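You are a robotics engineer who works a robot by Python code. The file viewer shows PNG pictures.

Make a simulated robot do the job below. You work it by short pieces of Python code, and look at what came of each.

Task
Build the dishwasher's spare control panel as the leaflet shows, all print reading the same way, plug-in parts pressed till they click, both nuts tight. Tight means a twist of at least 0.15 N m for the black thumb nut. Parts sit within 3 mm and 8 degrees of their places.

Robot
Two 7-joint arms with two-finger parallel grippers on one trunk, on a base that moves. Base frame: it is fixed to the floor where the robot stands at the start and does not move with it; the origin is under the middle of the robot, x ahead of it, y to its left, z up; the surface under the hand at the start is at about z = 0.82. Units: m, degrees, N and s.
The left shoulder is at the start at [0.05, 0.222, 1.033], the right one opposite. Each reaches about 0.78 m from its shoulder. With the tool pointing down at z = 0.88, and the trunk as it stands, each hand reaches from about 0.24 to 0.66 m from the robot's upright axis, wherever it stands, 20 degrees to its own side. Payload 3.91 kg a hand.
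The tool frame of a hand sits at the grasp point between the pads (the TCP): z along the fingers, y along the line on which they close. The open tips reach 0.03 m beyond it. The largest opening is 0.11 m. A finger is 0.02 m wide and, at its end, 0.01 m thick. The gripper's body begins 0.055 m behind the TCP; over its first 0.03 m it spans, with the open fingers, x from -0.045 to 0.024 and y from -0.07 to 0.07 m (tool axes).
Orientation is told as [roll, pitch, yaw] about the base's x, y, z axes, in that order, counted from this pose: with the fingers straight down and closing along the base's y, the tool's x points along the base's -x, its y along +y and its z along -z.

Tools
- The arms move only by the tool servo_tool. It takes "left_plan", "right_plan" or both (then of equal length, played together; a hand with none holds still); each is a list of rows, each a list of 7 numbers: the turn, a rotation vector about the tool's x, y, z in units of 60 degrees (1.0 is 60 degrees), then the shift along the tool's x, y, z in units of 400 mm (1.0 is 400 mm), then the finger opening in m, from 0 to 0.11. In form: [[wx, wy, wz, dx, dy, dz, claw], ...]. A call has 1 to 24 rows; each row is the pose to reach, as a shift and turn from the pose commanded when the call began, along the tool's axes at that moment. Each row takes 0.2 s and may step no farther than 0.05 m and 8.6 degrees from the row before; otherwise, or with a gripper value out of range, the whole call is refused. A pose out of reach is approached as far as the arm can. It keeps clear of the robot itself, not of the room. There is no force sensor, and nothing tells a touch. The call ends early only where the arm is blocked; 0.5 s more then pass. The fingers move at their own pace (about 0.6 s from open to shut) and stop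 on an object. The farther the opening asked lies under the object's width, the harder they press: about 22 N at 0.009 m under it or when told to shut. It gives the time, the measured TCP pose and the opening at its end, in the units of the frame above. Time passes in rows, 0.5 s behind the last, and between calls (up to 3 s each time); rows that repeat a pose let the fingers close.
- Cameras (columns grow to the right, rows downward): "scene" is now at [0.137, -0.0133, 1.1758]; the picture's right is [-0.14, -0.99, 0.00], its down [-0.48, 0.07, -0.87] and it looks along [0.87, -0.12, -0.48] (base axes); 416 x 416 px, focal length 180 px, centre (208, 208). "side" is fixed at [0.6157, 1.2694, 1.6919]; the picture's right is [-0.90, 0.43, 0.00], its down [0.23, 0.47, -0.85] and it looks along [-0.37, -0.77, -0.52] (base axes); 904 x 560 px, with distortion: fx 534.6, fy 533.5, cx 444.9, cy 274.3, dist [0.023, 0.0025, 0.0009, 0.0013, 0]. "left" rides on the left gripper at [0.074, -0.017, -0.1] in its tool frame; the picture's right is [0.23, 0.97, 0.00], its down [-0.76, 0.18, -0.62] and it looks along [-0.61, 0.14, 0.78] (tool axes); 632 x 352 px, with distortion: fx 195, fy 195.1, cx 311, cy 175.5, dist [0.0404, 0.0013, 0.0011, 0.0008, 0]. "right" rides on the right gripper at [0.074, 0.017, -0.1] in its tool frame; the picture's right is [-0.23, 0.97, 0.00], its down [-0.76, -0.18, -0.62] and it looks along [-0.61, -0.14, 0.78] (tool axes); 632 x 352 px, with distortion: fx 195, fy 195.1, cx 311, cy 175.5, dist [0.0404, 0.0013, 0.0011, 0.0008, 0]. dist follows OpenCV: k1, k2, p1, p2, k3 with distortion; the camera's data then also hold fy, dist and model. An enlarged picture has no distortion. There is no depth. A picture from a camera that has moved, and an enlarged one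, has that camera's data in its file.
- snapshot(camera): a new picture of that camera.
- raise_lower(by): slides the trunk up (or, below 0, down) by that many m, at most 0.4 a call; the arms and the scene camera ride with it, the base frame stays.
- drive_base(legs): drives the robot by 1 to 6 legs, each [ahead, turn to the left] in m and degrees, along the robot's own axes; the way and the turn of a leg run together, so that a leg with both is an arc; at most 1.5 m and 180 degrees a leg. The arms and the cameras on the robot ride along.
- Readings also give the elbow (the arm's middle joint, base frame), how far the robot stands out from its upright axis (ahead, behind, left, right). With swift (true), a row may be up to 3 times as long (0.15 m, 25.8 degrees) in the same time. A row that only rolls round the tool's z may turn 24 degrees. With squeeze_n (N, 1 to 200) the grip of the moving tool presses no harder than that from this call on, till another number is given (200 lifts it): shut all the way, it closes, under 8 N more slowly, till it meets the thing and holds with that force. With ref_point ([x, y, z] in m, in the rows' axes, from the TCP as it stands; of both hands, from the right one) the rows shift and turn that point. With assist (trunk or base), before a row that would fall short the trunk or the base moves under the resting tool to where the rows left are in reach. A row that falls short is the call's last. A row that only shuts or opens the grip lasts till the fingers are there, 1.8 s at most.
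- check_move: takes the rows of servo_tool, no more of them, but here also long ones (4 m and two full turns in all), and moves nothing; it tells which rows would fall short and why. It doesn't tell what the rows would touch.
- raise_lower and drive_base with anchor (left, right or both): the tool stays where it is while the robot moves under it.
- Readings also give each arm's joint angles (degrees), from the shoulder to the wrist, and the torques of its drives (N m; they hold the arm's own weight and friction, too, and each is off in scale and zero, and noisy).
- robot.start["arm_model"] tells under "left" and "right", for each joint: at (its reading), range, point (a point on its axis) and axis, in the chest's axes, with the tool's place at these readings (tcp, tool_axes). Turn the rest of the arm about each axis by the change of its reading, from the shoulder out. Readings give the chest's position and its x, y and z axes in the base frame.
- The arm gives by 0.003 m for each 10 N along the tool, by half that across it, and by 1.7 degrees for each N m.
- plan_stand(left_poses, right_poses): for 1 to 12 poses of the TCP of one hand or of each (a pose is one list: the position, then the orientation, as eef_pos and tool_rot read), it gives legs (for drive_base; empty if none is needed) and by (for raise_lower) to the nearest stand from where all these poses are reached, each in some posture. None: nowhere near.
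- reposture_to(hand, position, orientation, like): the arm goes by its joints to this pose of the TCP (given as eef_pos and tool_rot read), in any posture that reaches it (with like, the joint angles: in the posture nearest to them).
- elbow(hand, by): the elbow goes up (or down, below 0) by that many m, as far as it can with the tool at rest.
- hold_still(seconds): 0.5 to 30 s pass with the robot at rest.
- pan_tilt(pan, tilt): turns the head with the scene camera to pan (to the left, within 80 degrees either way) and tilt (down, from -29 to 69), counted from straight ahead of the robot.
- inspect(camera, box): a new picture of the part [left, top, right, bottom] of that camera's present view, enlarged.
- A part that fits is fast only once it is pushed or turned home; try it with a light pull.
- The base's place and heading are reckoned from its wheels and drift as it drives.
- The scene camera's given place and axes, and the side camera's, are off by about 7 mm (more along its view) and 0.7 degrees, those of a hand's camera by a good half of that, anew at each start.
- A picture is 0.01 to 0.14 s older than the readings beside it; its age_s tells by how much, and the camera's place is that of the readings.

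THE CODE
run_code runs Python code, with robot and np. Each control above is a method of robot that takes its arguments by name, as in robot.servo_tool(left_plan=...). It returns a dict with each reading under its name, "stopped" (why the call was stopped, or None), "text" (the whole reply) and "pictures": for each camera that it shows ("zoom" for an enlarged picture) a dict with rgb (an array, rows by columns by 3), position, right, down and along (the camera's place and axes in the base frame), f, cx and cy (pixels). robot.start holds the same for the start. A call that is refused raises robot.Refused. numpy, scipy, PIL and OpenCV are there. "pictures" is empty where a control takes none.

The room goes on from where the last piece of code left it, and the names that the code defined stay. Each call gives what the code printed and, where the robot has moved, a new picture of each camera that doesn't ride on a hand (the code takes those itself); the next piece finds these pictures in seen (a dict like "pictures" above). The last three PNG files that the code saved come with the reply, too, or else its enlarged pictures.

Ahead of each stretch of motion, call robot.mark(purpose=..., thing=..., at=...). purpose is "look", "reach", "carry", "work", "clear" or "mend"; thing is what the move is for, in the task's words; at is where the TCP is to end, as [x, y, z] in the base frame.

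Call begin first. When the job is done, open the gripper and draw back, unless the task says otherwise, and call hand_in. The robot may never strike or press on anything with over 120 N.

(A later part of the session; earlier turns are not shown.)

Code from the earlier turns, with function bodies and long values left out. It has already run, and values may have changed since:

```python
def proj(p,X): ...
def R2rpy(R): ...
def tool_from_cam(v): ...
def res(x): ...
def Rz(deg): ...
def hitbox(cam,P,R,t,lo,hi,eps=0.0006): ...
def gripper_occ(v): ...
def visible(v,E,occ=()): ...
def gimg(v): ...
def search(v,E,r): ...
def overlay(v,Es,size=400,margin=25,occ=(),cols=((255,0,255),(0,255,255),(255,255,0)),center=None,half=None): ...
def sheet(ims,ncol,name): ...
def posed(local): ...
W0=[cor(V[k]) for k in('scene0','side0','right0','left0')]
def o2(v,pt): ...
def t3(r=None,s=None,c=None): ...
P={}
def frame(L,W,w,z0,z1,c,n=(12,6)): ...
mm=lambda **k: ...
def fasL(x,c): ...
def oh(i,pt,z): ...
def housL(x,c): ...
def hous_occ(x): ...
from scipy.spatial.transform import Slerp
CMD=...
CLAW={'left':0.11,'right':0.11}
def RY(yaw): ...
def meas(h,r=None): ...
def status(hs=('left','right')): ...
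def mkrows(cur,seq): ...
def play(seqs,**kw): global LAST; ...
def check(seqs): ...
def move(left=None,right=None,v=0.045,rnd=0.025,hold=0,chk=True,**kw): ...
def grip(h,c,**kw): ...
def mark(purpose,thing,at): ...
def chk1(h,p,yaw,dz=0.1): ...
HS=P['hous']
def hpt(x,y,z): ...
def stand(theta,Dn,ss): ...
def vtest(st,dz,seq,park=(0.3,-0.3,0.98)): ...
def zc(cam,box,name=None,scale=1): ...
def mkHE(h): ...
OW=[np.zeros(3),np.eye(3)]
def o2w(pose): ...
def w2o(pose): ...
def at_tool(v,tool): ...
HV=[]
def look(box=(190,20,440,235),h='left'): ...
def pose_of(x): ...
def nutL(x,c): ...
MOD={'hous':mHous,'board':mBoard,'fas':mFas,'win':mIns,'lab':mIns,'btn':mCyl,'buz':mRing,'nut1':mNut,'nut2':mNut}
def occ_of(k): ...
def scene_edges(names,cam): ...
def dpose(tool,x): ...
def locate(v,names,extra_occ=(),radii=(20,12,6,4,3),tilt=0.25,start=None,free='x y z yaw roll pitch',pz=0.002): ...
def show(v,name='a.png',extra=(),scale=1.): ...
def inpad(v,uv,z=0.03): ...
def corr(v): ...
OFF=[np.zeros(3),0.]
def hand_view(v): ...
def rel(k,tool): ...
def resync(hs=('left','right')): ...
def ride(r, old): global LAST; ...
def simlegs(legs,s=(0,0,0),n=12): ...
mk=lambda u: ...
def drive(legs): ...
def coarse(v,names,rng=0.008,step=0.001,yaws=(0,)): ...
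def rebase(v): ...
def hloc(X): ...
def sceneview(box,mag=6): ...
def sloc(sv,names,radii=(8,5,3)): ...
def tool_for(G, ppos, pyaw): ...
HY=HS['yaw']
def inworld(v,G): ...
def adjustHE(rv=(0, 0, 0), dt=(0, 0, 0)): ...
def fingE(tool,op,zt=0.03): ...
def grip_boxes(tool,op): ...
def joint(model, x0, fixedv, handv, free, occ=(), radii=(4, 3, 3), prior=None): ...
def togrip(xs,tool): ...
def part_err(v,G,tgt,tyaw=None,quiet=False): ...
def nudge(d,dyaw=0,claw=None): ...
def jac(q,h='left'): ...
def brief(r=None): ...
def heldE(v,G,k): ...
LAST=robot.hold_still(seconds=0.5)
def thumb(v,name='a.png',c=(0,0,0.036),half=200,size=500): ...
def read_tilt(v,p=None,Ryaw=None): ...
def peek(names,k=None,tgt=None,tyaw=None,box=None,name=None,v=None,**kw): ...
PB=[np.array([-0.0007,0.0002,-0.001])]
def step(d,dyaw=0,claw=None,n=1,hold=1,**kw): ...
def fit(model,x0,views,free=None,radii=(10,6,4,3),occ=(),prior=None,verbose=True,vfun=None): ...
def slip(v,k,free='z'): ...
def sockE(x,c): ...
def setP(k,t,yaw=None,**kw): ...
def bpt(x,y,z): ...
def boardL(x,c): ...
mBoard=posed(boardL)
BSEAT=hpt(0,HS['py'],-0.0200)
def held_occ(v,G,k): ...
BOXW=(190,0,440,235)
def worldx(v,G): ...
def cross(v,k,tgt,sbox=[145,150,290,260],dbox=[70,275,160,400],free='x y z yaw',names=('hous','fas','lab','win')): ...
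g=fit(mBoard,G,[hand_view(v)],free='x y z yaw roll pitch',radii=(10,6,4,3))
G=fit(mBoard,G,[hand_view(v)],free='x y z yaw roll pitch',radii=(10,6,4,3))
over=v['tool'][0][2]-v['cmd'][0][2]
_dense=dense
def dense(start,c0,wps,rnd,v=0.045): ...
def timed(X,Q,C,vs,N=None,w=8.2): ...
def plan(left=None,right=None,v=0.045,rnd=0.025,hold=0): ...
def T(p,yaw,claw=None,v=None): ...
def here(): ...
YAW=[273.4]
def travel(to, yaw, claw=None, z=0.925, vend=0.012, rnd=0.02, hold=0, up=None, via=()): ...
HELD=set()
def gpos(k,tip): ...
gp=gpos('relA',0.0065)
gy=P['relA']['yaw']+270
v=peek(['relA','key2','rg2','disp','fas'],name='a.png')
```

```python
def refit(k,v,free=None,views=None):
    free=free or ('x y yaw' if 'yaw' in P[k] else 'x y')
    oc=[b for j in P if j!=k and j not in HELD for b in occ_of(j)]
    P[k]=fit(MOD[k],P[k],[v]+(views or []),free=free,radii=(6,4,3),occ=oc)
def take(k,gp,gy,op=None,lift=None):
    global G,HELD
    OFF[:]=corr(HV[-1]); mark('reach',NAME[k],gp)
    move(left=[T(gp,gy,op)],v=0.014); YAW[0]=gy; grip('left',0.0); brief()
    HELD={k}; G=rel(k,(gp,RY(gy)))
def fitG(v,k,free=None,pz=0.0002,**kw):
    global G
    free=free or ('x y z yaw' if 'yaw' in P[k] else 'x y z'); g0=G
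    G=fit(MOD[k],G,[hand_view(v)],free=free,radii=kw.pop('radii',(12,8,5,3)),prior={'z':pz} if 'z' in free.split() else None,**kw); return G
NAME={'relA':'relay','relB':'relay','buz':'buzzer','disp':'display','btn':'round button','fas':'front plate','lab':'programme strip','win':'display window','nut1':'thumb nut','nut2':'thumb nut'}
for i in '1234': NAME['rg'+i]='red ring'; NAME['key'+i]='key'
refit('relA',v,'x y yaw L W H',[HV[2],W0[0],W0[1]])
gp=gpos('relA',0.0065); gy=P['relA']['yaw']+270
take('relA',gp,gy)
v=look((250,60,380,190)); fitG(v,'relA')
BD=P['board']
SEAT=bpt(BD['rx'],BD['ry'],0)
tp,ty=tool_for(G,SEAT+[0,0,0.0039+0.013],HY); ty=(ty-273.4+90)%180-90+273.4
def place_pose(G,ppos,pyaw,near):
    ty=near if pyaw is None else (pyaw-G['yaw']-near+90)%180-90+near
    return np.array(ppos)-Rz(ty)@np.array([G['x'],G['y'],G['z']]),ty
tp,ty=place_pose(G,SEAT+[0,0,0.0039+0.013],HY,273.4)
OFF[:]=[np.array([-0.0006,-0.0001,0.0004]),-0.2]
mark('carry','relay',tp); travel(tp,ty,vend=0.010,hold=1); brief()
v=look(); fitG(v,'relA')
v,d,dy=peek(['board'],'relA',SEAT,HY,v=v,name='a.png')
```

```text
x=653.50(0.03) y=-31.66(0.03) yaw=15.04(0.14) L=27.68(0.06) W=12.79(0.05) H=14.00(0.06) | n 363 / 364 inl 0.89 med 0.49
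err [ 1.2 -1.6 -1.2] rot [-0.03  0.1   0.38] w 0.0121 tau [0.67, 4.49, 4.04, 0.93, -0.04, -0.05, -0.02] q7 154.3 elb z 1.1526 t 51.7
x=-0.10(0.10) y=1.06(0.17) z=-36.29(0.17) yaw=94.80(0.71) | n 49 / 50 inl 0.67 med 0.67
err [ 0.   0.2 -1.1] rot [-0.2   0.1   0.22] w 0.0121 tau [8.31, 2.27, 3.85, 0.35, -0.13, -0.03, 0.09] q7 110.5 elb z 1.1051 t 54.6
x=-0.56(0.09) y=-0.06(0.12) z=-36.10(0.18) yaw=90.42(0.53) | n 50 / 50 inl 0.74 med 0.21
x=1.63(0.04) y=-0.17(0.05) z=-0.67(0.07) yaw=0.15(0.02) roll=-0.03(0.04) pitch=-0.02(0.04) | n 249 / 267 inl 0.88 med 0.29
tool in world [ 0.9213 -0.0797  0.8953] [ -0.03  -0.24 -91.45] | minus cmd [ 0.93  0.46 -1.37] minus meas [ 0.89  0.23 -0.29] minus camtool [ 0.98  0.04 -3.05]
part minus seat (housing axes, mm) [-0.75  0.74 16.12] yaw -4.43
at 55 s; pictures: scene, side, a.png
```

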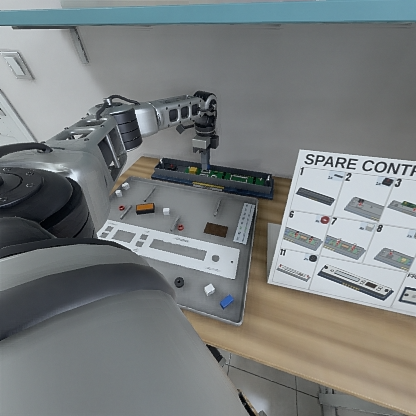

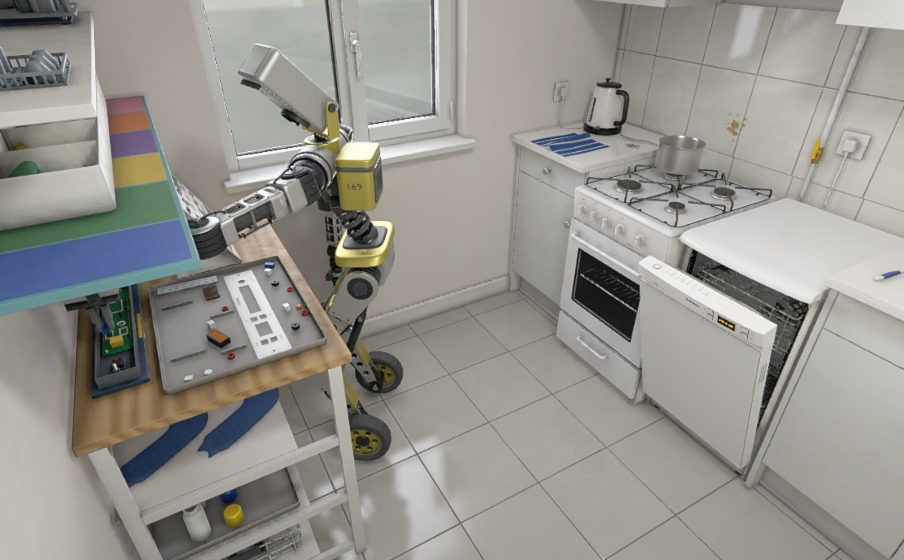

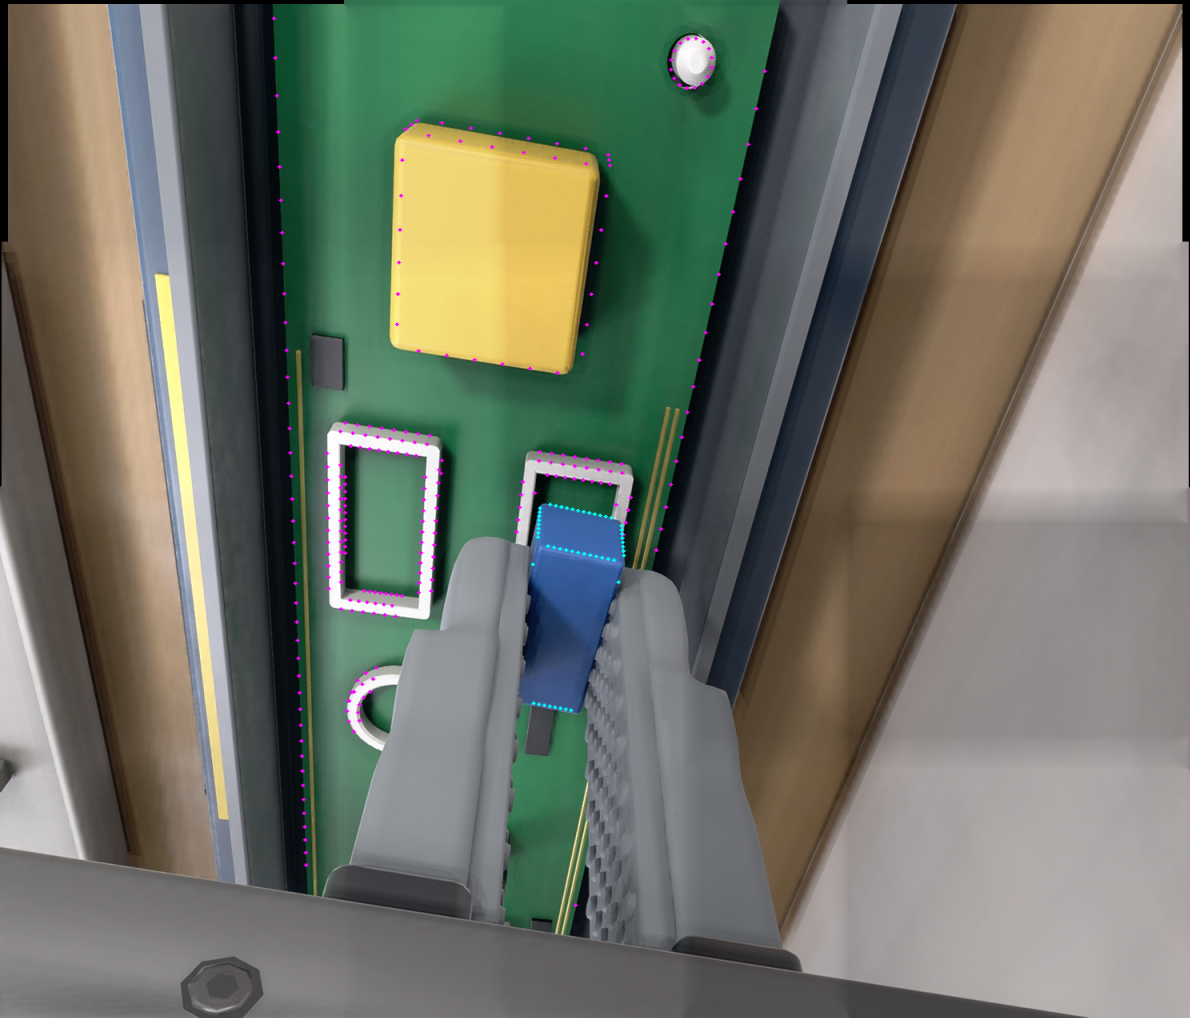

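```python
P['board']['tx']=-0.001; BD=P['board']
G.update(yaw=90.1,y=0.0); fitG(v,'relA','x z',radii=(5,3))
v,d,dy=peek(['board'],'relA',SEAT,HY,v=v)
def lower(v,d,dy,h,gain=1.0):
    # correct first, then sink straight down to h above the seat
    D=np.array([-d[0]*gain,-d[1]*gain,0]); dz=h-d[2]
    t,R=inworld(v,G); arm=t-v['tool'][0]; D[:2]-=(Rz(-dy)@arm-arm)[:2]
    p,Rc=CMD['left']; n=max(3,int(np.ceil(abs(dz)/0.0045))+1); seq=[]
    for i in range(n):
        a=min(1,(i+1)/1); b=(i+0.35)/(n-0.65)
        seq.append((p+OW[1].T@(D*a+[0,0,dz*b]),Rz(-dy*a)@Rc,CLAW['left']))
    YAW[0]-=dy
    return play({'left':seq+[seq[-1]]})
lower(v,d,dy,0.0039+0.0015); brief()
v,d,dy=peek(['board'],'relA',SEAT,HY)
```

```text
x=-0.58(0.08) z=-36.04(0.16) | n 49 / 50 inl 0.69 med 0.30
x=1.65(0.04) y=-0.21(0.05) z=-0.73(0.07) yaw=0.13(0.02) roll=-0.03(0.04) pitch=-0.00(0.04) | n 246 / 268 inl 0.91 med 0.27
tool in world [ 0.9213 -0.0798  0.8952] [ -0.05  -0.23 -91.47] | minus cmd [ 0.94  0.42 -1.42] minus meas [ 0.9   0.19 -0.34] minus camtool [ 0.99 -0.   -3.11]
part minus seat (housing axes, mm) [-0.69  0.71 16.12] yaw -4.78
err [0.7 0.3 0.4] rot [-0.3  -0.02  0.15] w 0.0121 tau [8.45, 3.63, 3.82, 0.94, -0.05, -0.08, 0.05] q7 115.0 elb z 1.1009 t 55.7
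x=0.84(0.03) y=-0.07(0.04) z=-0.17(0.06) yaw=-0.01(0.02) roll=-0.03(0.03) pitch=0.01(0.04) | n 252 / 269 inl 0.87 med 0.32
tool in world [ 0.9215 -0.0804  0.8852] [ -0.04  -0.24 -86.83] | minus cmd [ 0.38  0.41 -0.72] minus meas [-0.29  0.12 -1.16] minus camtool [ 0.57  0.34 -1.19]
part minus seat (housing axes, mm) [-0.56  0.03  6.1 ] yaw -0.13
at 56 s; pictures: scene, side, a.png
```

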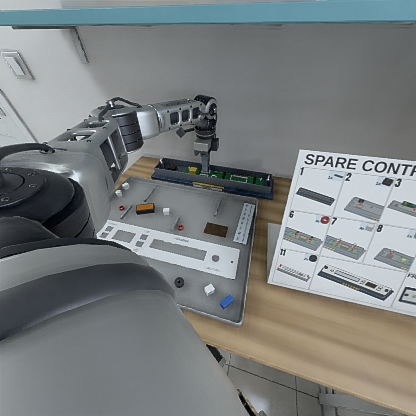

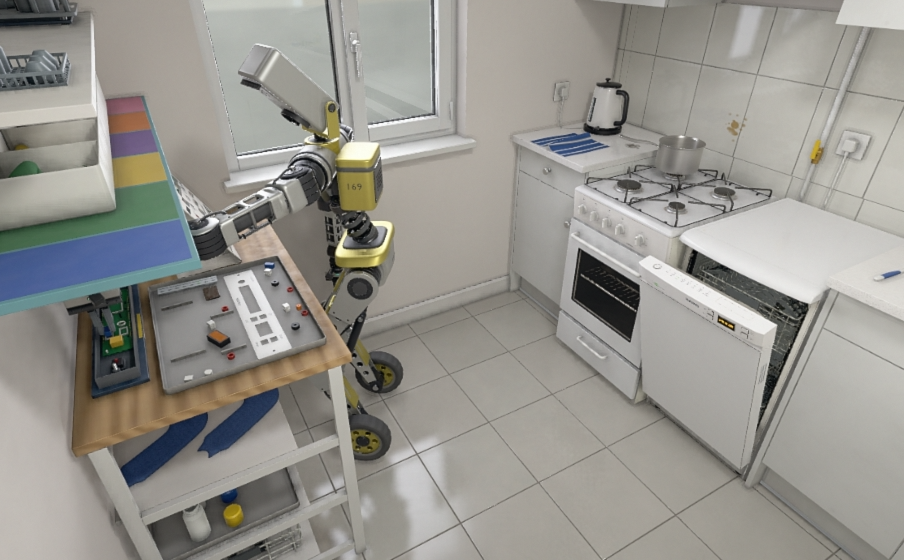

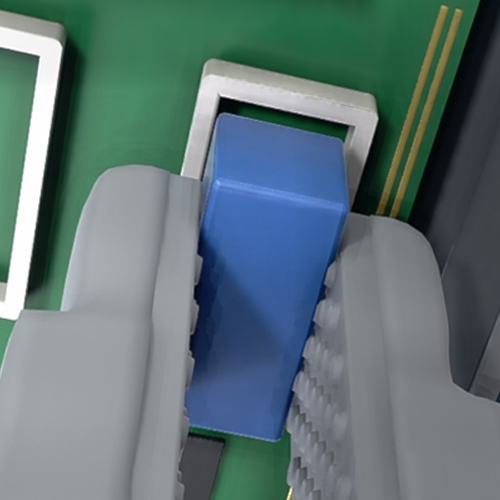

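```python
mark('work','relay',v['tool'][0]-[0,0,0.006])
lower(v,d,0,0.0005); brief()
v,d,dy=peek(['board'],'relA',SEAT,HY); slip(v,'relA')
```

```text
err [0.8 0.3 2.7] rot [-0.29 -0.12  0.25] w 0.0121 tau [6.5, 1.99, 3.05, 0.23, 0.02, -0.42, -0.06] q7 114.7 elb z 1.1007 t 56.6
x=0.64(0.03) y=0.32(0.04) z=-0.53(0.06) yaw=0.07(0.02) roll=-0.02(0.03) pitch=0.00(0.04) | n 243 / 261 inl 0.86 med 0.36
tool in world [ 0.9224 -0.0797  0.8826] [  0.08  -0.23 -86.76] | minus cmd [0.68 1.14 2.3 ] minus meas [-0.13  0.86 -0.45] minus camtool [ 0.    0.37 -2.62]
part minus seat (housing axes, mm) [0.42 0.72 3.52] yaw -0.06
in-hand change mm {'z': np.float64(0.17)}
at 57 s; pictures: scene, side, a.png
```

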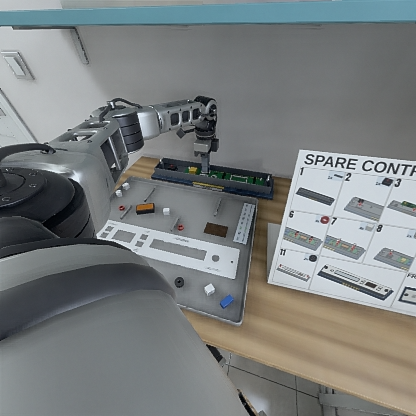

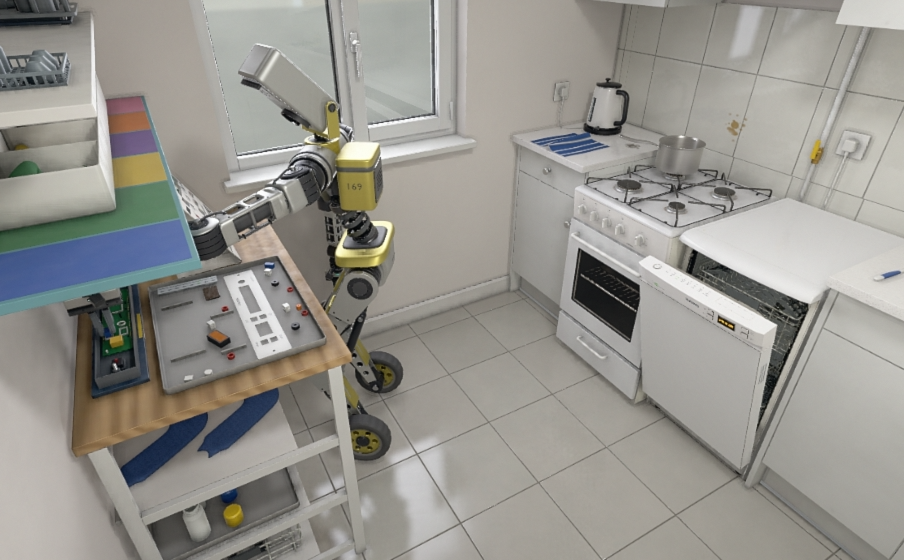

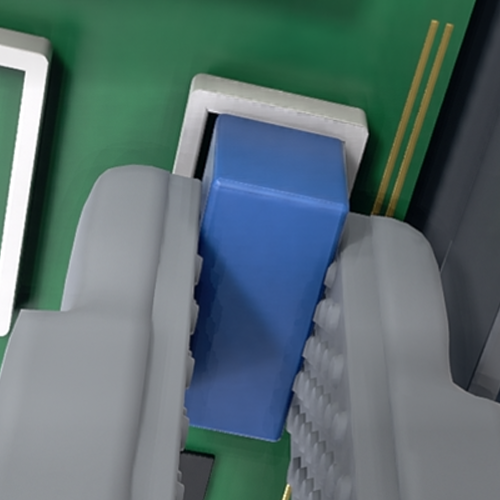

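```python
step([-0.0003,-0.0011,0.0012],n=2); brief()
v,d,dy=peek(['board'],'relA',SEAT,HY)
```

```text
err [-0.8  0.1  0.4] rot [-0.3  -0.02  0.15] w 0.0121 tau [8.32, 2.8, 4.09, 0.37, 0.02, -0.06, -0.04] q7 114.9 elb z 1.0961 t 57.3
x=0.59(0.03) y=0.71(0.04) z=0.69(0.07) yaw=-0.07(0.03) roll=0.03(0.04) pitch=-0.01(0.04) | n 185 / 260 inl 0.82 med 0.49
tool in world [ 0.9209 -0.0805  0.8813] [ -0.04  -0.2  -86.9 ] | minus cmd [-0.48  1.38 -0.28] minus meas [ 0.31  1.29 -0.73] minus camtool [-0.54  0.73  0.1 ]
part minus seat (housing axes, mm) [-1.16 -0.04  2.14] yaw -0.2
at 57 s; pictures: scene, side, a.png
```

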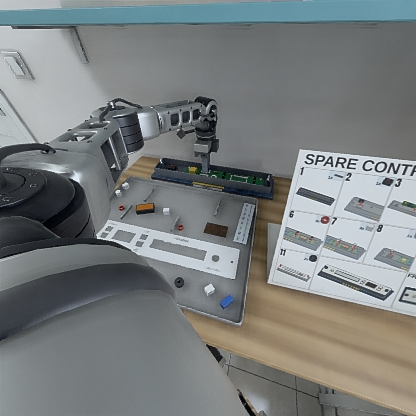

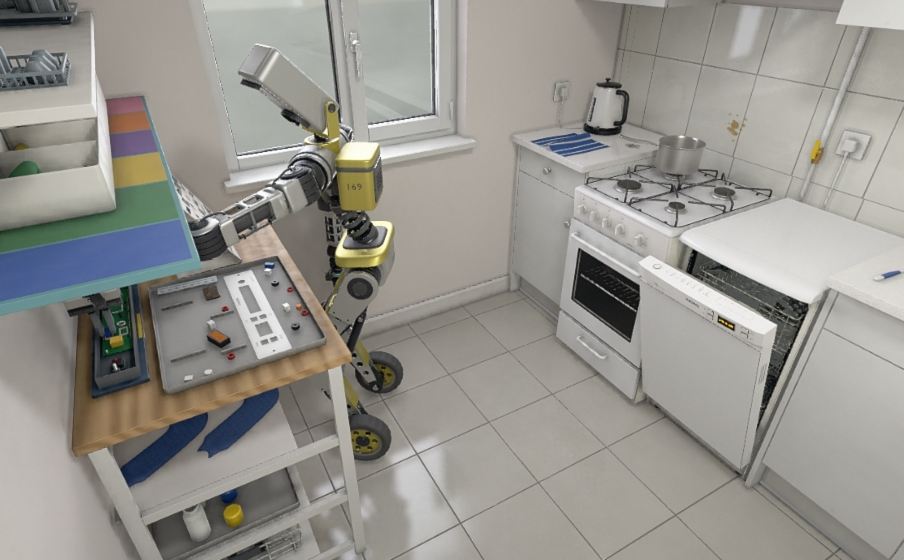

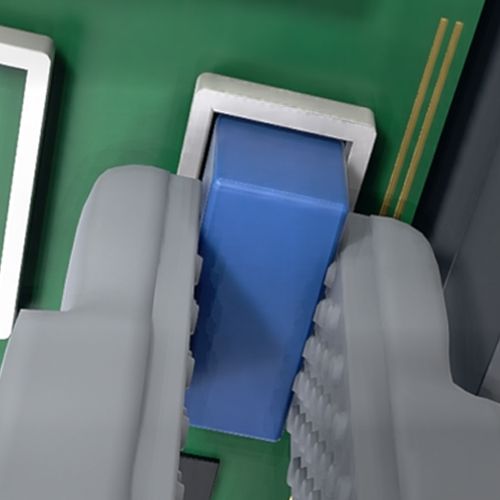

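```python
def press(k,names,d,over=0.011,dxy=(0,0),free='z'):
    global G
    step([dxy[0],dxy[1],-d[2]-over],n=max(3,int((d[2]+over)/0.004)+1)); brief()
    v=look(); G=slip(v,k,free); v,d,dy=peek(names,k,SEAT,HY if 'yaw' in P[k] else None,v=v); return v,d,dy
def pull(k,names,v,by=0.0028):
    over=v['tool'][0][2]-v['cmd'][0][2]
    step([0,0,over+by],n=3); brief()
    w=look(); slip(w,k); w,d,dy=peek(names,k,SEAT,HY if 'yaw' in P[k] else None,v=w); return w,d,dy
v,d,dy=press('relA',['board'],d,dxy=(0.0005,0))
v,d,dy=pull('relA',['board'],v)
u=dict(v); locate(u,['hous'],held_occ(v,G,'relA'),radii=(30,20,10,5,3),tilt=0.04,free='x z yaw roll')
```

```text
err [-0.1  0.4 12.6] rot [-0.18 -0.31  0.35] w 0.0121 tau [2.56, -0.94, 0.87, 1.32, 0.67, -1.02, 0.05] q7 114.7 elb z 1.0968 t 58.4
in-hand change mm {'z': np.float64(0.18)}
x=0.90(0.03) y=0.31(0.04) z=-1.09(0.06) yaw=0.12(0.02) roll=-0.04(0.03) pitch=0.01(0.04) | n 243 / 263 inl 0.89 med 0.35
tool in world [ 0.922  -0.0807  0.8788] [  0.3   -0.17 -86.7 ] | minus cmd [ 0.06  1.25 10.39] minus meas [ 0.15  0.87 -2.19] minus camtool [ 0.26  0.35 -1.99]
part minus seat (housing axes, mm) [ 0.08 -0.21 -0.15] yaw -0.01
err [ 0.4  0.3 -0.4] rot [-0.1  -0.01  0.15] w 0.0121 tau [9.27, 1.88, 4.31, 0.75, 0.15, -0.14, -0.04] q7 114.9 elb z 1.0972 t 59.3
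in-hand change mm {'z': np.float64(0.01)}
x=0.24(0.03) y=0.38(0.04) z=-1.15(0.06) yaw=0.05(0.02) roll=-0.04(0.03) pitch=-0.02(0.04) | n 241 / 262 inl 0.88 med 0.35
tool in world [ 0.9221 -0.0807  0.8787] [  0.04  -0.14 -86.77] | minus cmd [ 0.2   1.22 -2.89] minus meas [-0.21  0.94 -2.48] minus camtool [-0.72  0.41 -1.81]
part minus seat (housing axes, mm) [ 0.06 -0.23 -0.24] yaw -0.08
x=-0.12(0.02) z=0.64(0.05) yaw=-0.07(0.02) roll=-0.00(0.03) | n 93 / 101 inl 0.97 med 0.20
tool in world [ 0.922  -0.0807  0.8794] [  0.04  -0.14 -86.84] | minus cmd [ 0.08  1.22 -2.25] minus meas [-0.32  0.94 -1.84] minus camtool [-0.83  0.41 -1.17]
at 59 s; pictures: scene, side, a.png
```

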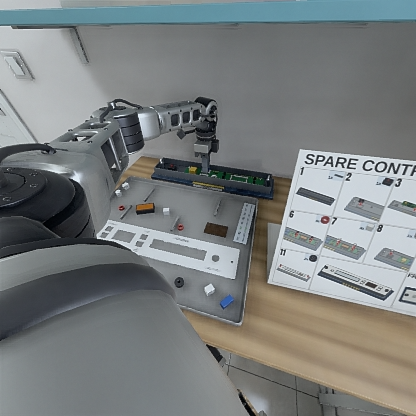

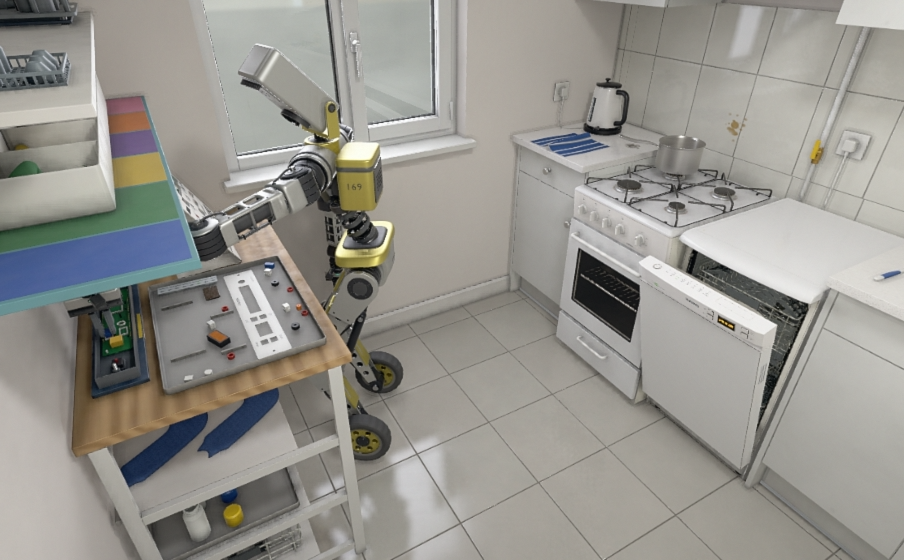

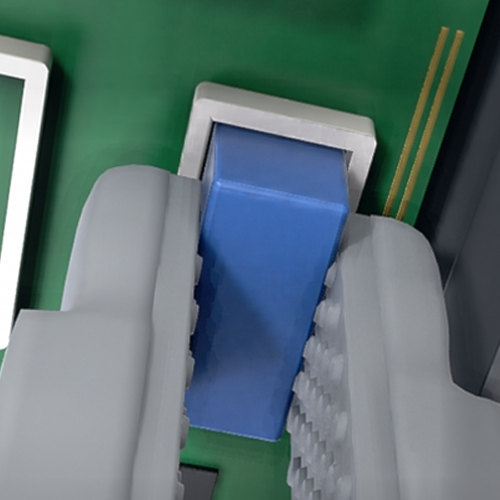

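```python
def release(k,op,v,seat,yaw=HY,relax=None):
    global HELD
    dz=(v['tool'][0][2]-v['cmd'][0][2]) if relax is None else relax
    mark('clear',NAME.get(k,k),CMD['left'][0]+[0,0,0.045])
    if abs(dz)>0.001: step([0,0,dz],hold=0)
    grip('left',op); setP(k,seat,yaw if 'yaw' in P[k] else None); HELD=set()
def rise(z=0.925):
    p,_=here(); move(left=[T([p[0],p[1],z],YAW[0])],v=0.025)
def drive(legs):
    global LAST
    old=LAST; r=robot.drive_base(legs=[[float(a),float(b)] for a,b in legs]); LAST=r
    # the hands ride with the chest
    def ch(r): a=np.array(r['chest axes']); return np.array(r['chest position']),np.degrees(np.arctan2(a[0][1] if False else a[1][0],a[0][0]))
    (c0,h0),(c1,h1)=ch(old),ch(r); Q=Rz(r['robot x, y, heading'][2]-old['robot x, y, heading'][2])
    for h in CMD:
        p,R=CMD[h]; CMD[h]=(Q@(p-c0)+c1*[1,1,0]+[0,0,c0[2]],Q@R)
    if r['stopped']: print(r['text'])
    print('base',r['robot x, y, heading'],'chest',r['chest position']); return r
def reloc(names,k=None,box=(170,10,460,235),rng=0.008,name=None):
    v=look(box); v.update(at_tool(v,read_tilt(v)))
    st=coarse(v,names,rng,0.001,(-0.7,0,0.7)); locate(v,names,held_occ(at_tool(v,st),G,k) if k else (),start=st,radii=(10,6,4,3),tilt=0.05); rebase(v)
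    v['meas']=o2w(meas('left')); v['camtool']=o2w(tool_from_cam(v)); PB[0]=v['tool'][0]-(v['meas'][0]+v['camtool'][0])/2
    YAW[0]=(R2rpy(v['tool'][1])[2]-YAW[0]+180)%360-180+YAW[0]
    if name: show(v,name,scale=0.6)
    return v
release('relA',0.018,v,SEAT); rise()
gp=gpos('relB',0.0065); gy=P['relB']['yaw']+90
mark('reach','relay',gp+[0,0,0.022])
drive([[-0.10,0]]); brief()
v=reloc(['hous','board','relA','disp','key2'],name='b.png')
travel(gp+[0,0,0.022],gy,0.020); brief()
v=peek(['relB','key4','fas','nut2'],name='a.png',box=(190,20,440,215))
```

```text
base [0.1422, -0.2455, -28.8] chest [0.1431, -0.2434, 1.1338]
err [ 1.3 -1.9  3. ] rot [-0.18 -0.31 -0.05] w 0.0179 tau [8.35, 1.36, 4.09, 1.1, -0.04, -0.19, 0.08] q7 115.5 elb z 1.1134 t 62.7
coarse 98.66282684658867 (np.float64(0.0010000000000000009), np.float64(-0.002), 0)
x=-0.30(0.05) y=0.23(0.09) z=0.08(0.10) yaw=-0.25(0.02) roll=0.00(0.04) pitch=0.03(0.04) | n 441 / 478 inl 0.64 med 0.72
tool in world [ 0.8313 -0.0323  0.9255] [  0.26  -0.21 -86.97] | minus cmd [ 0.7  -1.77  0.08] minus meas [-0.59  0.15 -2.91] minus camtool [ 0.84  0.81 -2.6 ]
base in world [ 0.1422 -0.2519] dz 0.0008 dyaw -0.43
err [ 1.9 -3.1  1. ] rot [-0.28 -0.05 -0.04] w 0.0203 tau [6.63, 0.29, 4.08, 1.36, -0.21, -0.02, 0.1] q7 76.2 elb z 1.0777 t 67.1
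x=1.93(0.06) y=-1.13(0.04) z=0.49(0.09) yaw=0.34(0.03) roll=0.00(0.03) pitch=-0.01(0.04) | n 213 / 226 inl 0.63 med 0.82
tool in world [ 0.4948 -0.2853  0.8804] [  0.15   0.19 145.36] | minus cmd [ 2.13 -2.19 -0.75] minus meas [ 0.3   0.91 -1.73] minus camtool [ 2.44  1.33 -2.96]
at 67 s; pictures: scene, side, b.png, a.png
```

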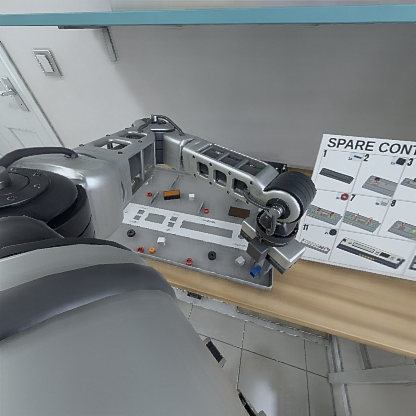

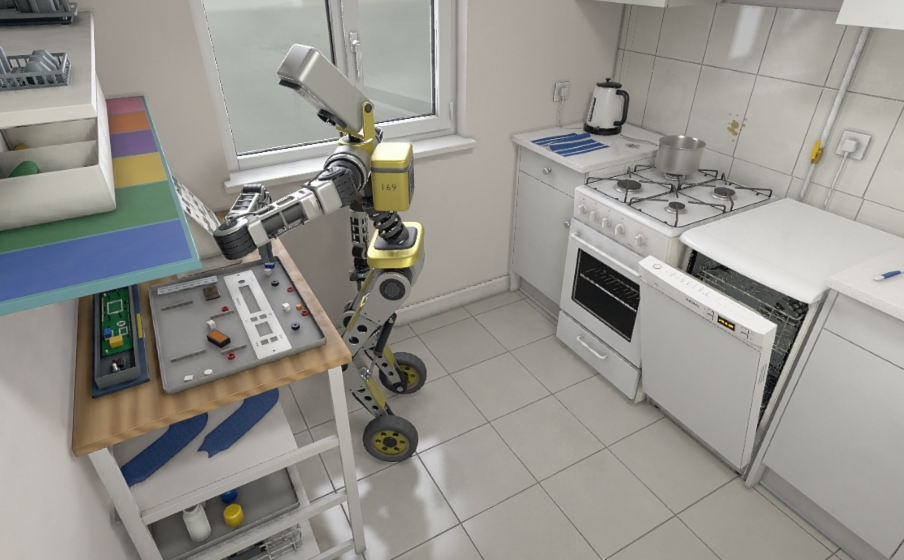

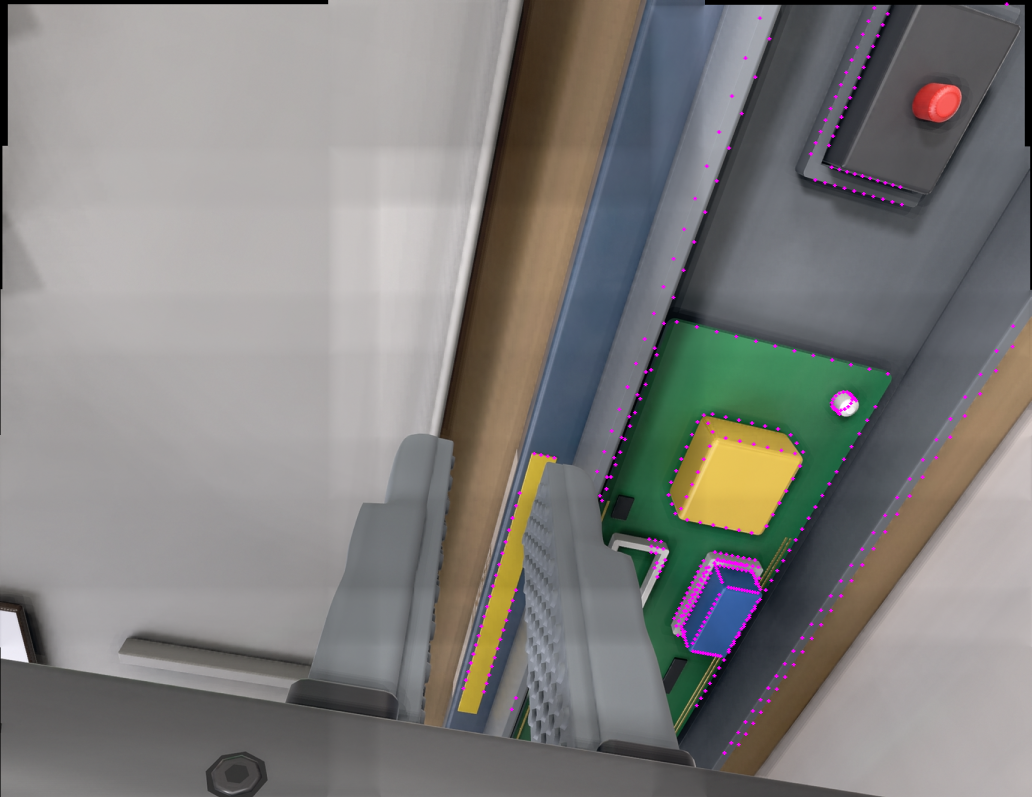

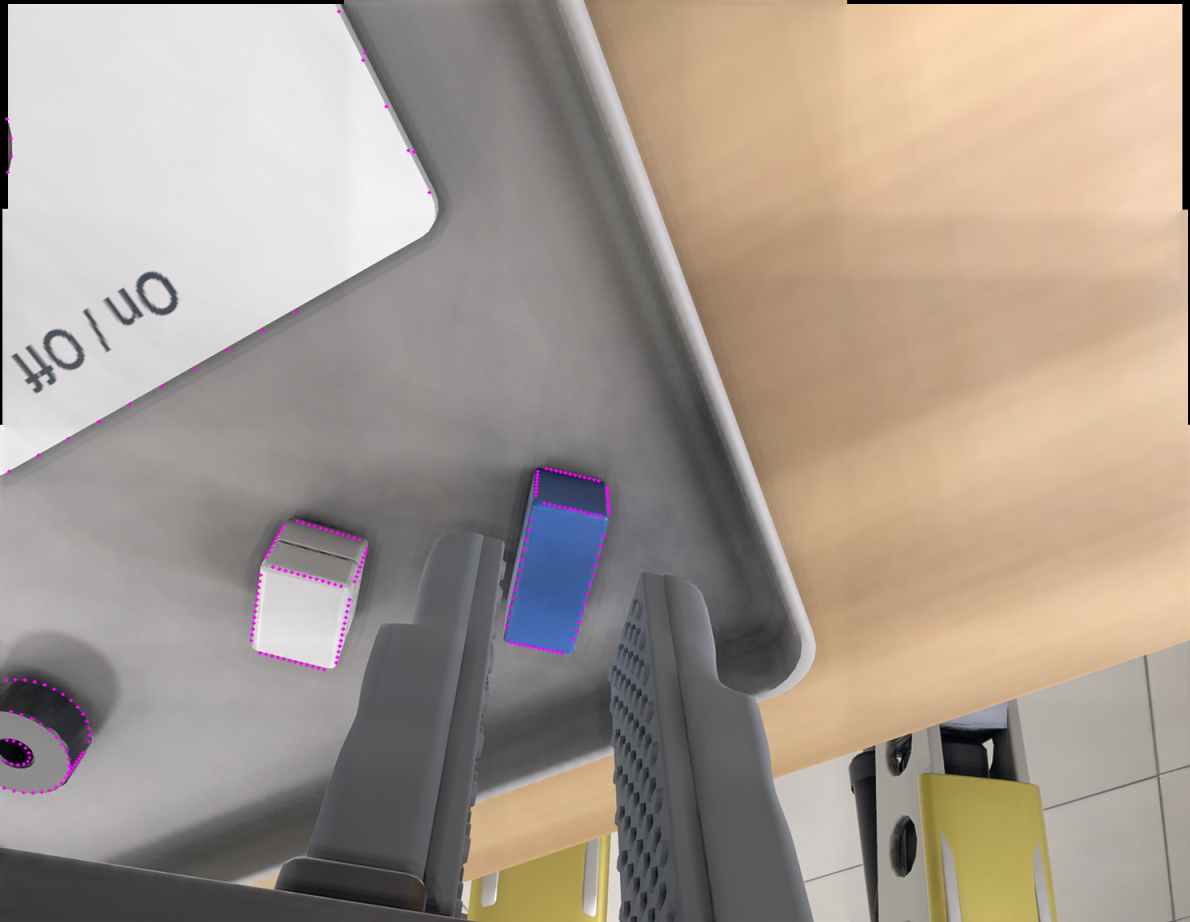

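```python
P['relA']['H']=0.0143
P['relB'].update(z=0.8225,L=.0277,W=.0128,H=.0143); refit('relB',v)
gp=gpos('relB',0.0065); gy=P['relB']['yaw']+90
take('relB',gp,gy); G['yaw']=-89.9; G['y']=0.
SEAT=bpt(-BD['rx'],BD['ry'],0)
tp,ty=place_pose(G,SEAT+[0,0,0.0039+0.013],HY,93.4)
def fwd(): h=np.radians(LAST['robot x, y, heading'][2]); return OW[1]@np.array([np.cos(h),np.sin(h),0])
def carry_back(k,tp,ty,dist,names,z=0.925):
    OFF[:]=[np.zeros(3),0.]; mark('carry',NAME[k],tp)
    q=np.array([tp[0],tp[1],z])-fwd()*dist; travel(q,ty,z=z); drive([[dist,0]]); brief()
    return reloc(names,k,name='b.png')
v=carry_back('relB',tp,ty,0.10,['hous','board'])
fitG(v,'relB','x z',radii=(10,6,3)); show(v,'b.png',[heldE(v,G,'relB')],0.6)
```

```text
x=492.93(0.03) y=-283.10(0.03) yaw=56.94(0.18) | n 76 / 76 inl 0.83 med 0.69
err [ 1.8 -3.3  0.4] rot [-0.28 -0.06 -0.23] w 0.012 tau [6.74, 1.19, 4.1, 1.74, -0.05, 0.04, 0.02] q7 77.2 elb z 1.0662 t 68.6
base [0.2277, -0.2905, -28.6] chest [0.2312, -0.2922, 1.1344]
err [ 4.3 -4.   0.8] rot [ 0.01 -0.1  -0.03] w 0.012 tau [7.81, 1.97, 4.57, 0.31, -0.07, 0.1, -0.02] q7 -57.9 elb z 1.1173 t 73.2
coarse 111.9319365573221 (np.float64(0.002999999999999999), np.float64(-0.002), 0)
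x=0.00(0.05) y=-0.06(0.06) z=-1.38(0.05) yaw=-0.09(0.01) roll=0.01(0.04) pitch=-0.00(0.04) | n 427 / 433 inl 0.83 med 0.52
tool in world [ 0.8907 -0.0817  0.9236] [-0.08  0.02 93.42] | minus cmd [ 3.   -2.06 -1.38] minus meas [-1.31  2.02 -2.15] minus camtool [-0.64  1.8  -1.56]
base in world [ 0.23   -0.2986] dz -0.0006 dyaw -0.51
x=0.94(0.08) z=-36.49(0.16) | n 44 / 47 inl 0.73 med 0.66
at 73 s; pictures: scene, side, b.png
```

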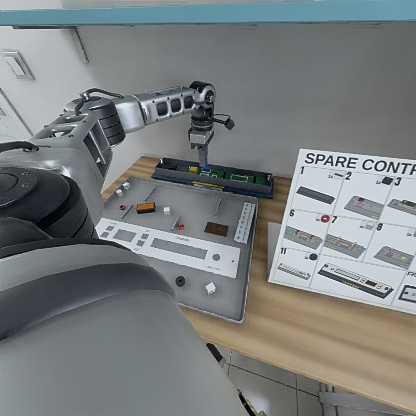

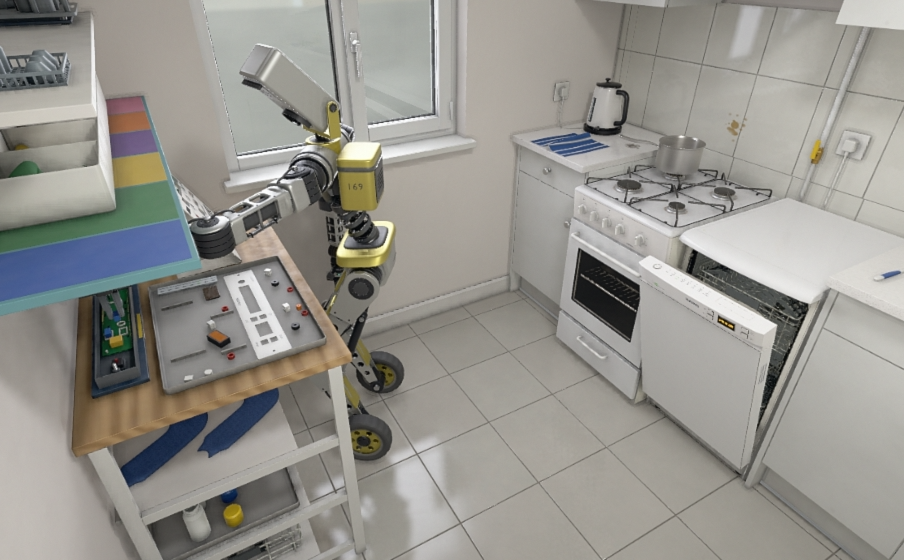

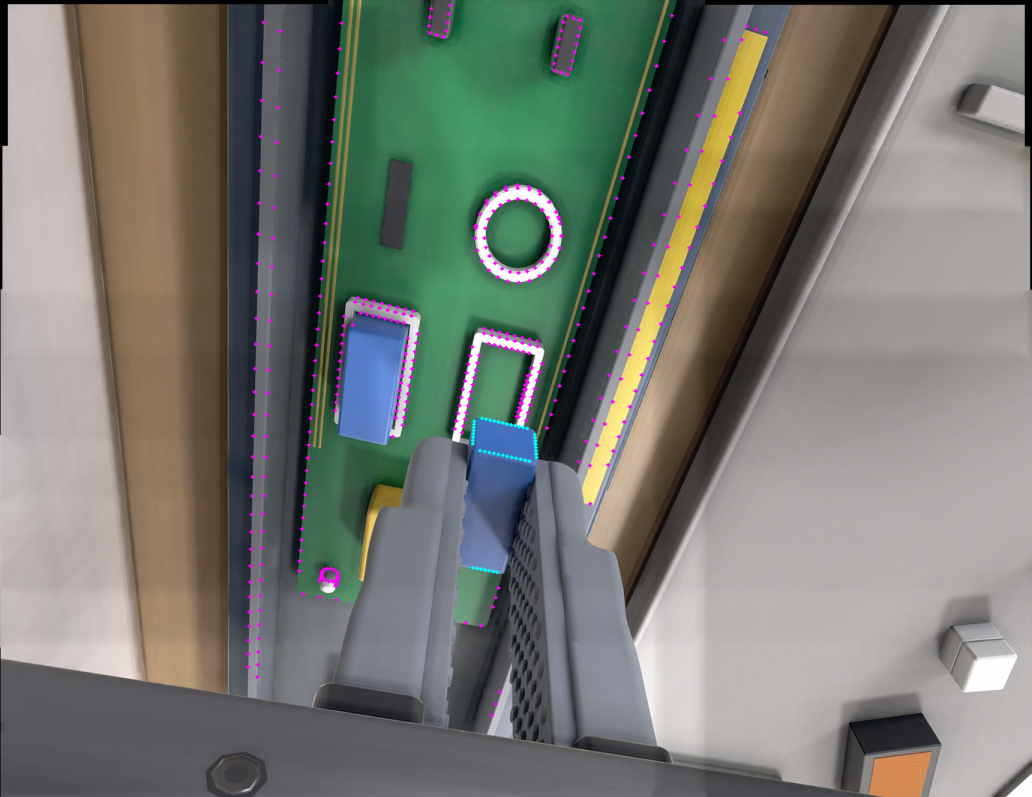

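```python
def seat(k,names,v,rim,tol=0.0004,depth=0.0025,tyaw='auto',box=None,gap=0.0008,first=True,slidetol=0.0003):
    ty=(HY if 'yaw' in P[k] else None) if tyaw=='auto' else tyaw
    pk=lambda:peek(names,k,SEAT,ty,box=box,verbose=False)
    if first:
        d,dy=part_err(v,G,SEAT,ty); lower(v,d,dy,rim+gap); brief(); v,d,dy=pk()
    else: d,dy=part_err(v,G,SEAT,ty)
    for i in range(3):
        e=Rz(-HY)@d
        if max(abs(e[0]),abs(e[1]))<tol and abs(dy)<0.7: break
        dz=min(0,rim+gap-d[2]) if d[2]>rim+gap+0.0006 else 0
        dy=dy if abs(dy)>0.4 else 0
        step([-d[0],-d[1],dz],-dy,hold=2); YAW[0]-=dy; brief(); v,d,dy=pk()
    mark('work',NAME[k],v['tool'][0]-[0,0,d[2]])
    step([0,0,-(d[2]-rim)-depth],n=2); brief(); v,d,dy=pk()
    for i in range(3):
        if d[2]<rim-0.0012: print('IN'); return v,d,dy
        e=d[:2]; n=np.linalg.norm(e); print('on the rim'); 
        if n<0.0002: break
        s=-e*(1+slidetol/n); step([s[0],s[1],0],n=2); brief(); v,d,dy=pk()
    print('IN' if d[2]<rim-0.0012 else 'NOT IN'); return v,d,dy
_locate=locate
def locate(v,names,extra_occ=(),radii=(20,12,6,4,3),tilt=0.25,start=None,free='x y z yaw roll pitch',pz=0.002,verbose=True):
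    t0=v['tool'] if start is None else start; v0=at_tool(v,t0); E=scene_edges(names,v0['position'])
    oc=[b for k in P if k not in HELD for b in occ_of(k)]+list(extra_occ)
    pri={'roll':tilt,'pitch':tilt,'z':pz}
    x=fit(lambda x,c:E,dict(x=0,y=0,z=0,yaw=0,roll=0,pitch=0),[v0],free=free,radii=radii,occ=oc,vfun=lambda x,i,v:at_tool(v,dpose(t0,x)),prior={k:s for k,s in pri.items() if k in free.split()},verbose=verbose)
    v.update(at_tool(v,dpose(t0,x))); v['E']=E; v['occ']=oc
    m=visible(v,E,oc); q,n,w=search(v,E[m],3); e=abs(((proj(v,E[m,:3])-q)*n).sum(1))
    print('  tool',v['tool'][0],R2rpy(v['tool'][1]).round(2),'-cmd',((v['tool'][0]-v['cmd'][0])*1000).round(2),'good %d/%d'%(((e<1.2)&(w>0.2)).sum(),m.sum()))
    return v['tool']
v,d,dy=peek(['board'],'relB',SEAT,HY,v=v)
v,d,dy=seat('relB',['board'],v,0.0037)
```

```text
x=-0.08(0.06) y=0.10(0.05) z=-0.34(0.08) yaw=0.08(0.02) roll=0.00(0.03) pitch=0.00(0.04) | n 300 / 303 inl 0.83 med 0.44
  tool [ 0.8906 -0.0816  0.9233] [-0.08  0.03 93.49] -cmd [-0.08  0.1  -0.34] good 246/303
part minus seat (housing axes, mm) [ 0.6   1.21 43.71] yaw 0.19
part minus seat (housing axes, mm) [ 0.6   1.21 43.71] yaw 0.19
err [ 3.8 -4.5  0.8] rot [ 0.01 -0.1   0.16] w 0.012 tau [8.2, 3.89, 4.69, 0.69, 0.02, 0.04, -0.06] q7 -57.9 elb z 1.1055 t 76.2
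  tool [ 0.8893 -0.0819  0.885 ] [-0.09  0.05 93.48] -cmd [-0.87  0.98  0.58] good 170/235
part minus seat (housing axes, mm) [-0.73  0.91  5.42] yaw 0.18
err [ 2.6 -4.3  0.4] rot [ 0.01 -0.1   0.16] w 0.012 tau [7.63, 3.63, 4.48, 0.59, -0.05, -0.01, 0.02] q7 -57.9 elb z 1.1027 t 76.9
  tool [ 0.8896 -0.0831  0.8842] [-0.07  0.04 93.48] -cmd [-1.33  0.72  0.67] good 169/232
part minus seat (housing axes, mm) [-0.49 -0.23  4.59] yaw 0.17
err [ 3.3 -3.6 -0.2] rot [ 0.01 -0.1   0.16] w 0.012 tau [8.16, 3.49, 4.63, 0.75, -0.08, -0.04, 0.02] q7 -58.1 elb z 1.1022 t 77.6
  tool [ 0.8905 -0.0827  0.8839] [-0.1   0.11 93.48] -cmd [-0.88  0.83  0.46] good 155/225
part minus seat (housing axes, mm) [0.47 0.04 4.37] yaw 0.17
err [ 3.8 -3.5 -0.1] rot [ 0.01 -0.1   0.16] w 0.012 tau [7.77, 3.79, 4.59, 0.55, -0.04, -0.02, 0.02] q7 -58.1 elb z 1.1022 t 78.3
  tool [ 0.8905 -0.0827  0.884 ] [-0.1   0.12 93.46] -cmd [-0.4   0.88  0.53] good 158/225
part minus seat (housing axes, mm) [0.48 0.02 4.45] yaw 0.16
err [ 2.  -3.1  1.3] rot [ 0.01 -0.1   0.16] w 0.012 tau [7.67, 2.95, 4.5, 0.46, -0.04, -0.13, 0.01] q7 -58.1 elb z 1.1037 t 79.0
  tool [ 0.8905 -0.0825  0.8815] [-0.02  0.04 93.5 ] -cmd [-0.43  1.08  1.31] good 160/223
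part minus seat (housing axes, mm) [0.41 0.27 1.97] yaw 0.2
IN
at 79 s; pictures: scene, side, a.png
```

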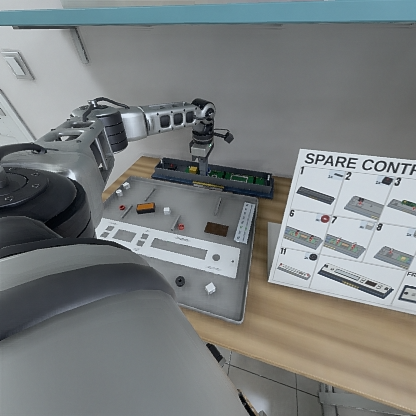

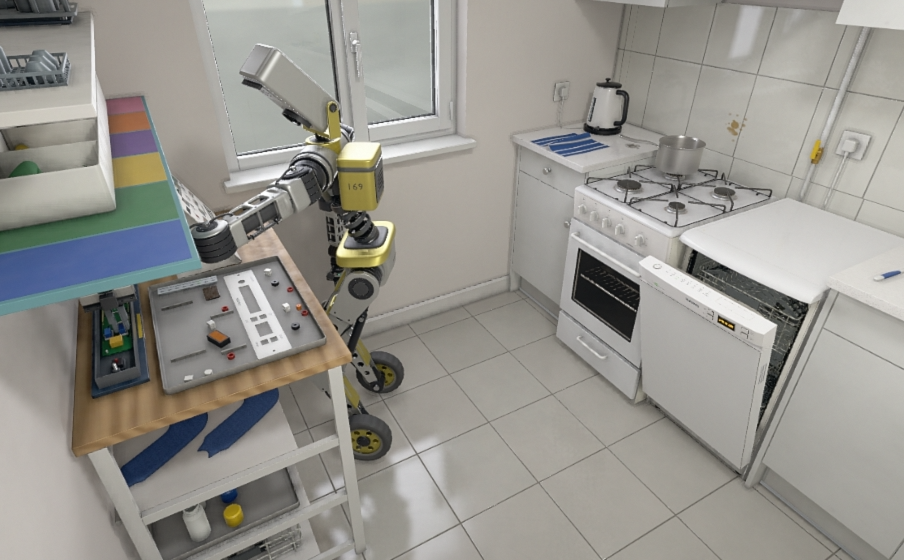

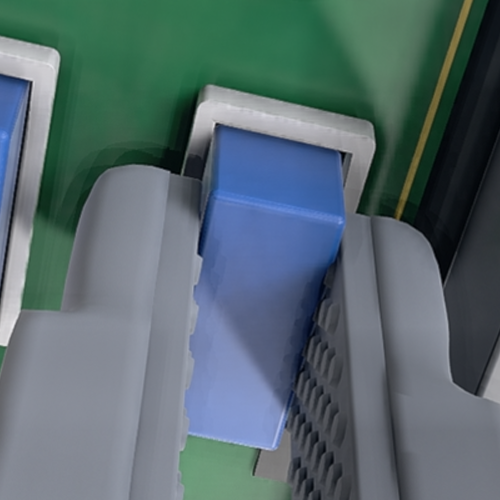

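```python
v,d,dy=press('relB',['board'],d,dxy=(0,0))
v,d,dy=pull('relB',['board'],v,0.0032)
```

```text
err [ 2.6 -3.2 11.6] rot [ 0.03 -0.4   0.16] w 0.012 tau [2.36, 0.82, 1.1, 0.62, 0.31, -0.85, 0.01] q7 -58.3 elb z 1.1015 t 80.1
in-hand change mm {'z': np.float64(0.45)}
x=0.16(0.03) y=0.04(0.03) z=0.46(0.06) yaw=0.34(0.02) roll=0.01(0.03) pitch=0.01(0.04) | n 228 / 233 inl 0.71 med 0.53
  tool [ 0.8899 -0.0824  0.879 ] [-0.37  0.02 93.57] -cmd [-1.01  1.17 11.72] good 161/233
part minus seat (housing axes, mm) [ 0.06  0.41 -0.14] yaw 0.26
err [ 2.7 -3.  -0.7] rot [0.1  0.01 0.06] w 0.012 tau [8.52, 3.04, 4.94, 0.31, -0.04, -0.02, 0.01] q7 -58.1 elb z 1.1029 t 81.1
in-hand change mm {'z': np.float64(0.01)}
x=-0.60(0.03) y=-0.11(0.03) z=-1.84(0.06) yaw=0.32(0.02) roll=0.02(0.03) pitch=0.01(0.04) | n 227 / 234 inl 0.77 med 0.58
  tool [ 0.8901 -0.0825  0.8791] [-0.05 -0.07 93.54] -cmd [-0.79  1.14 -3.07] good 172/235
part minus seat (housing axes, mm) [ 0.07  0.42 -0.01] yaw 0.24
at 81 s; pictures: scene, side, a.png
```

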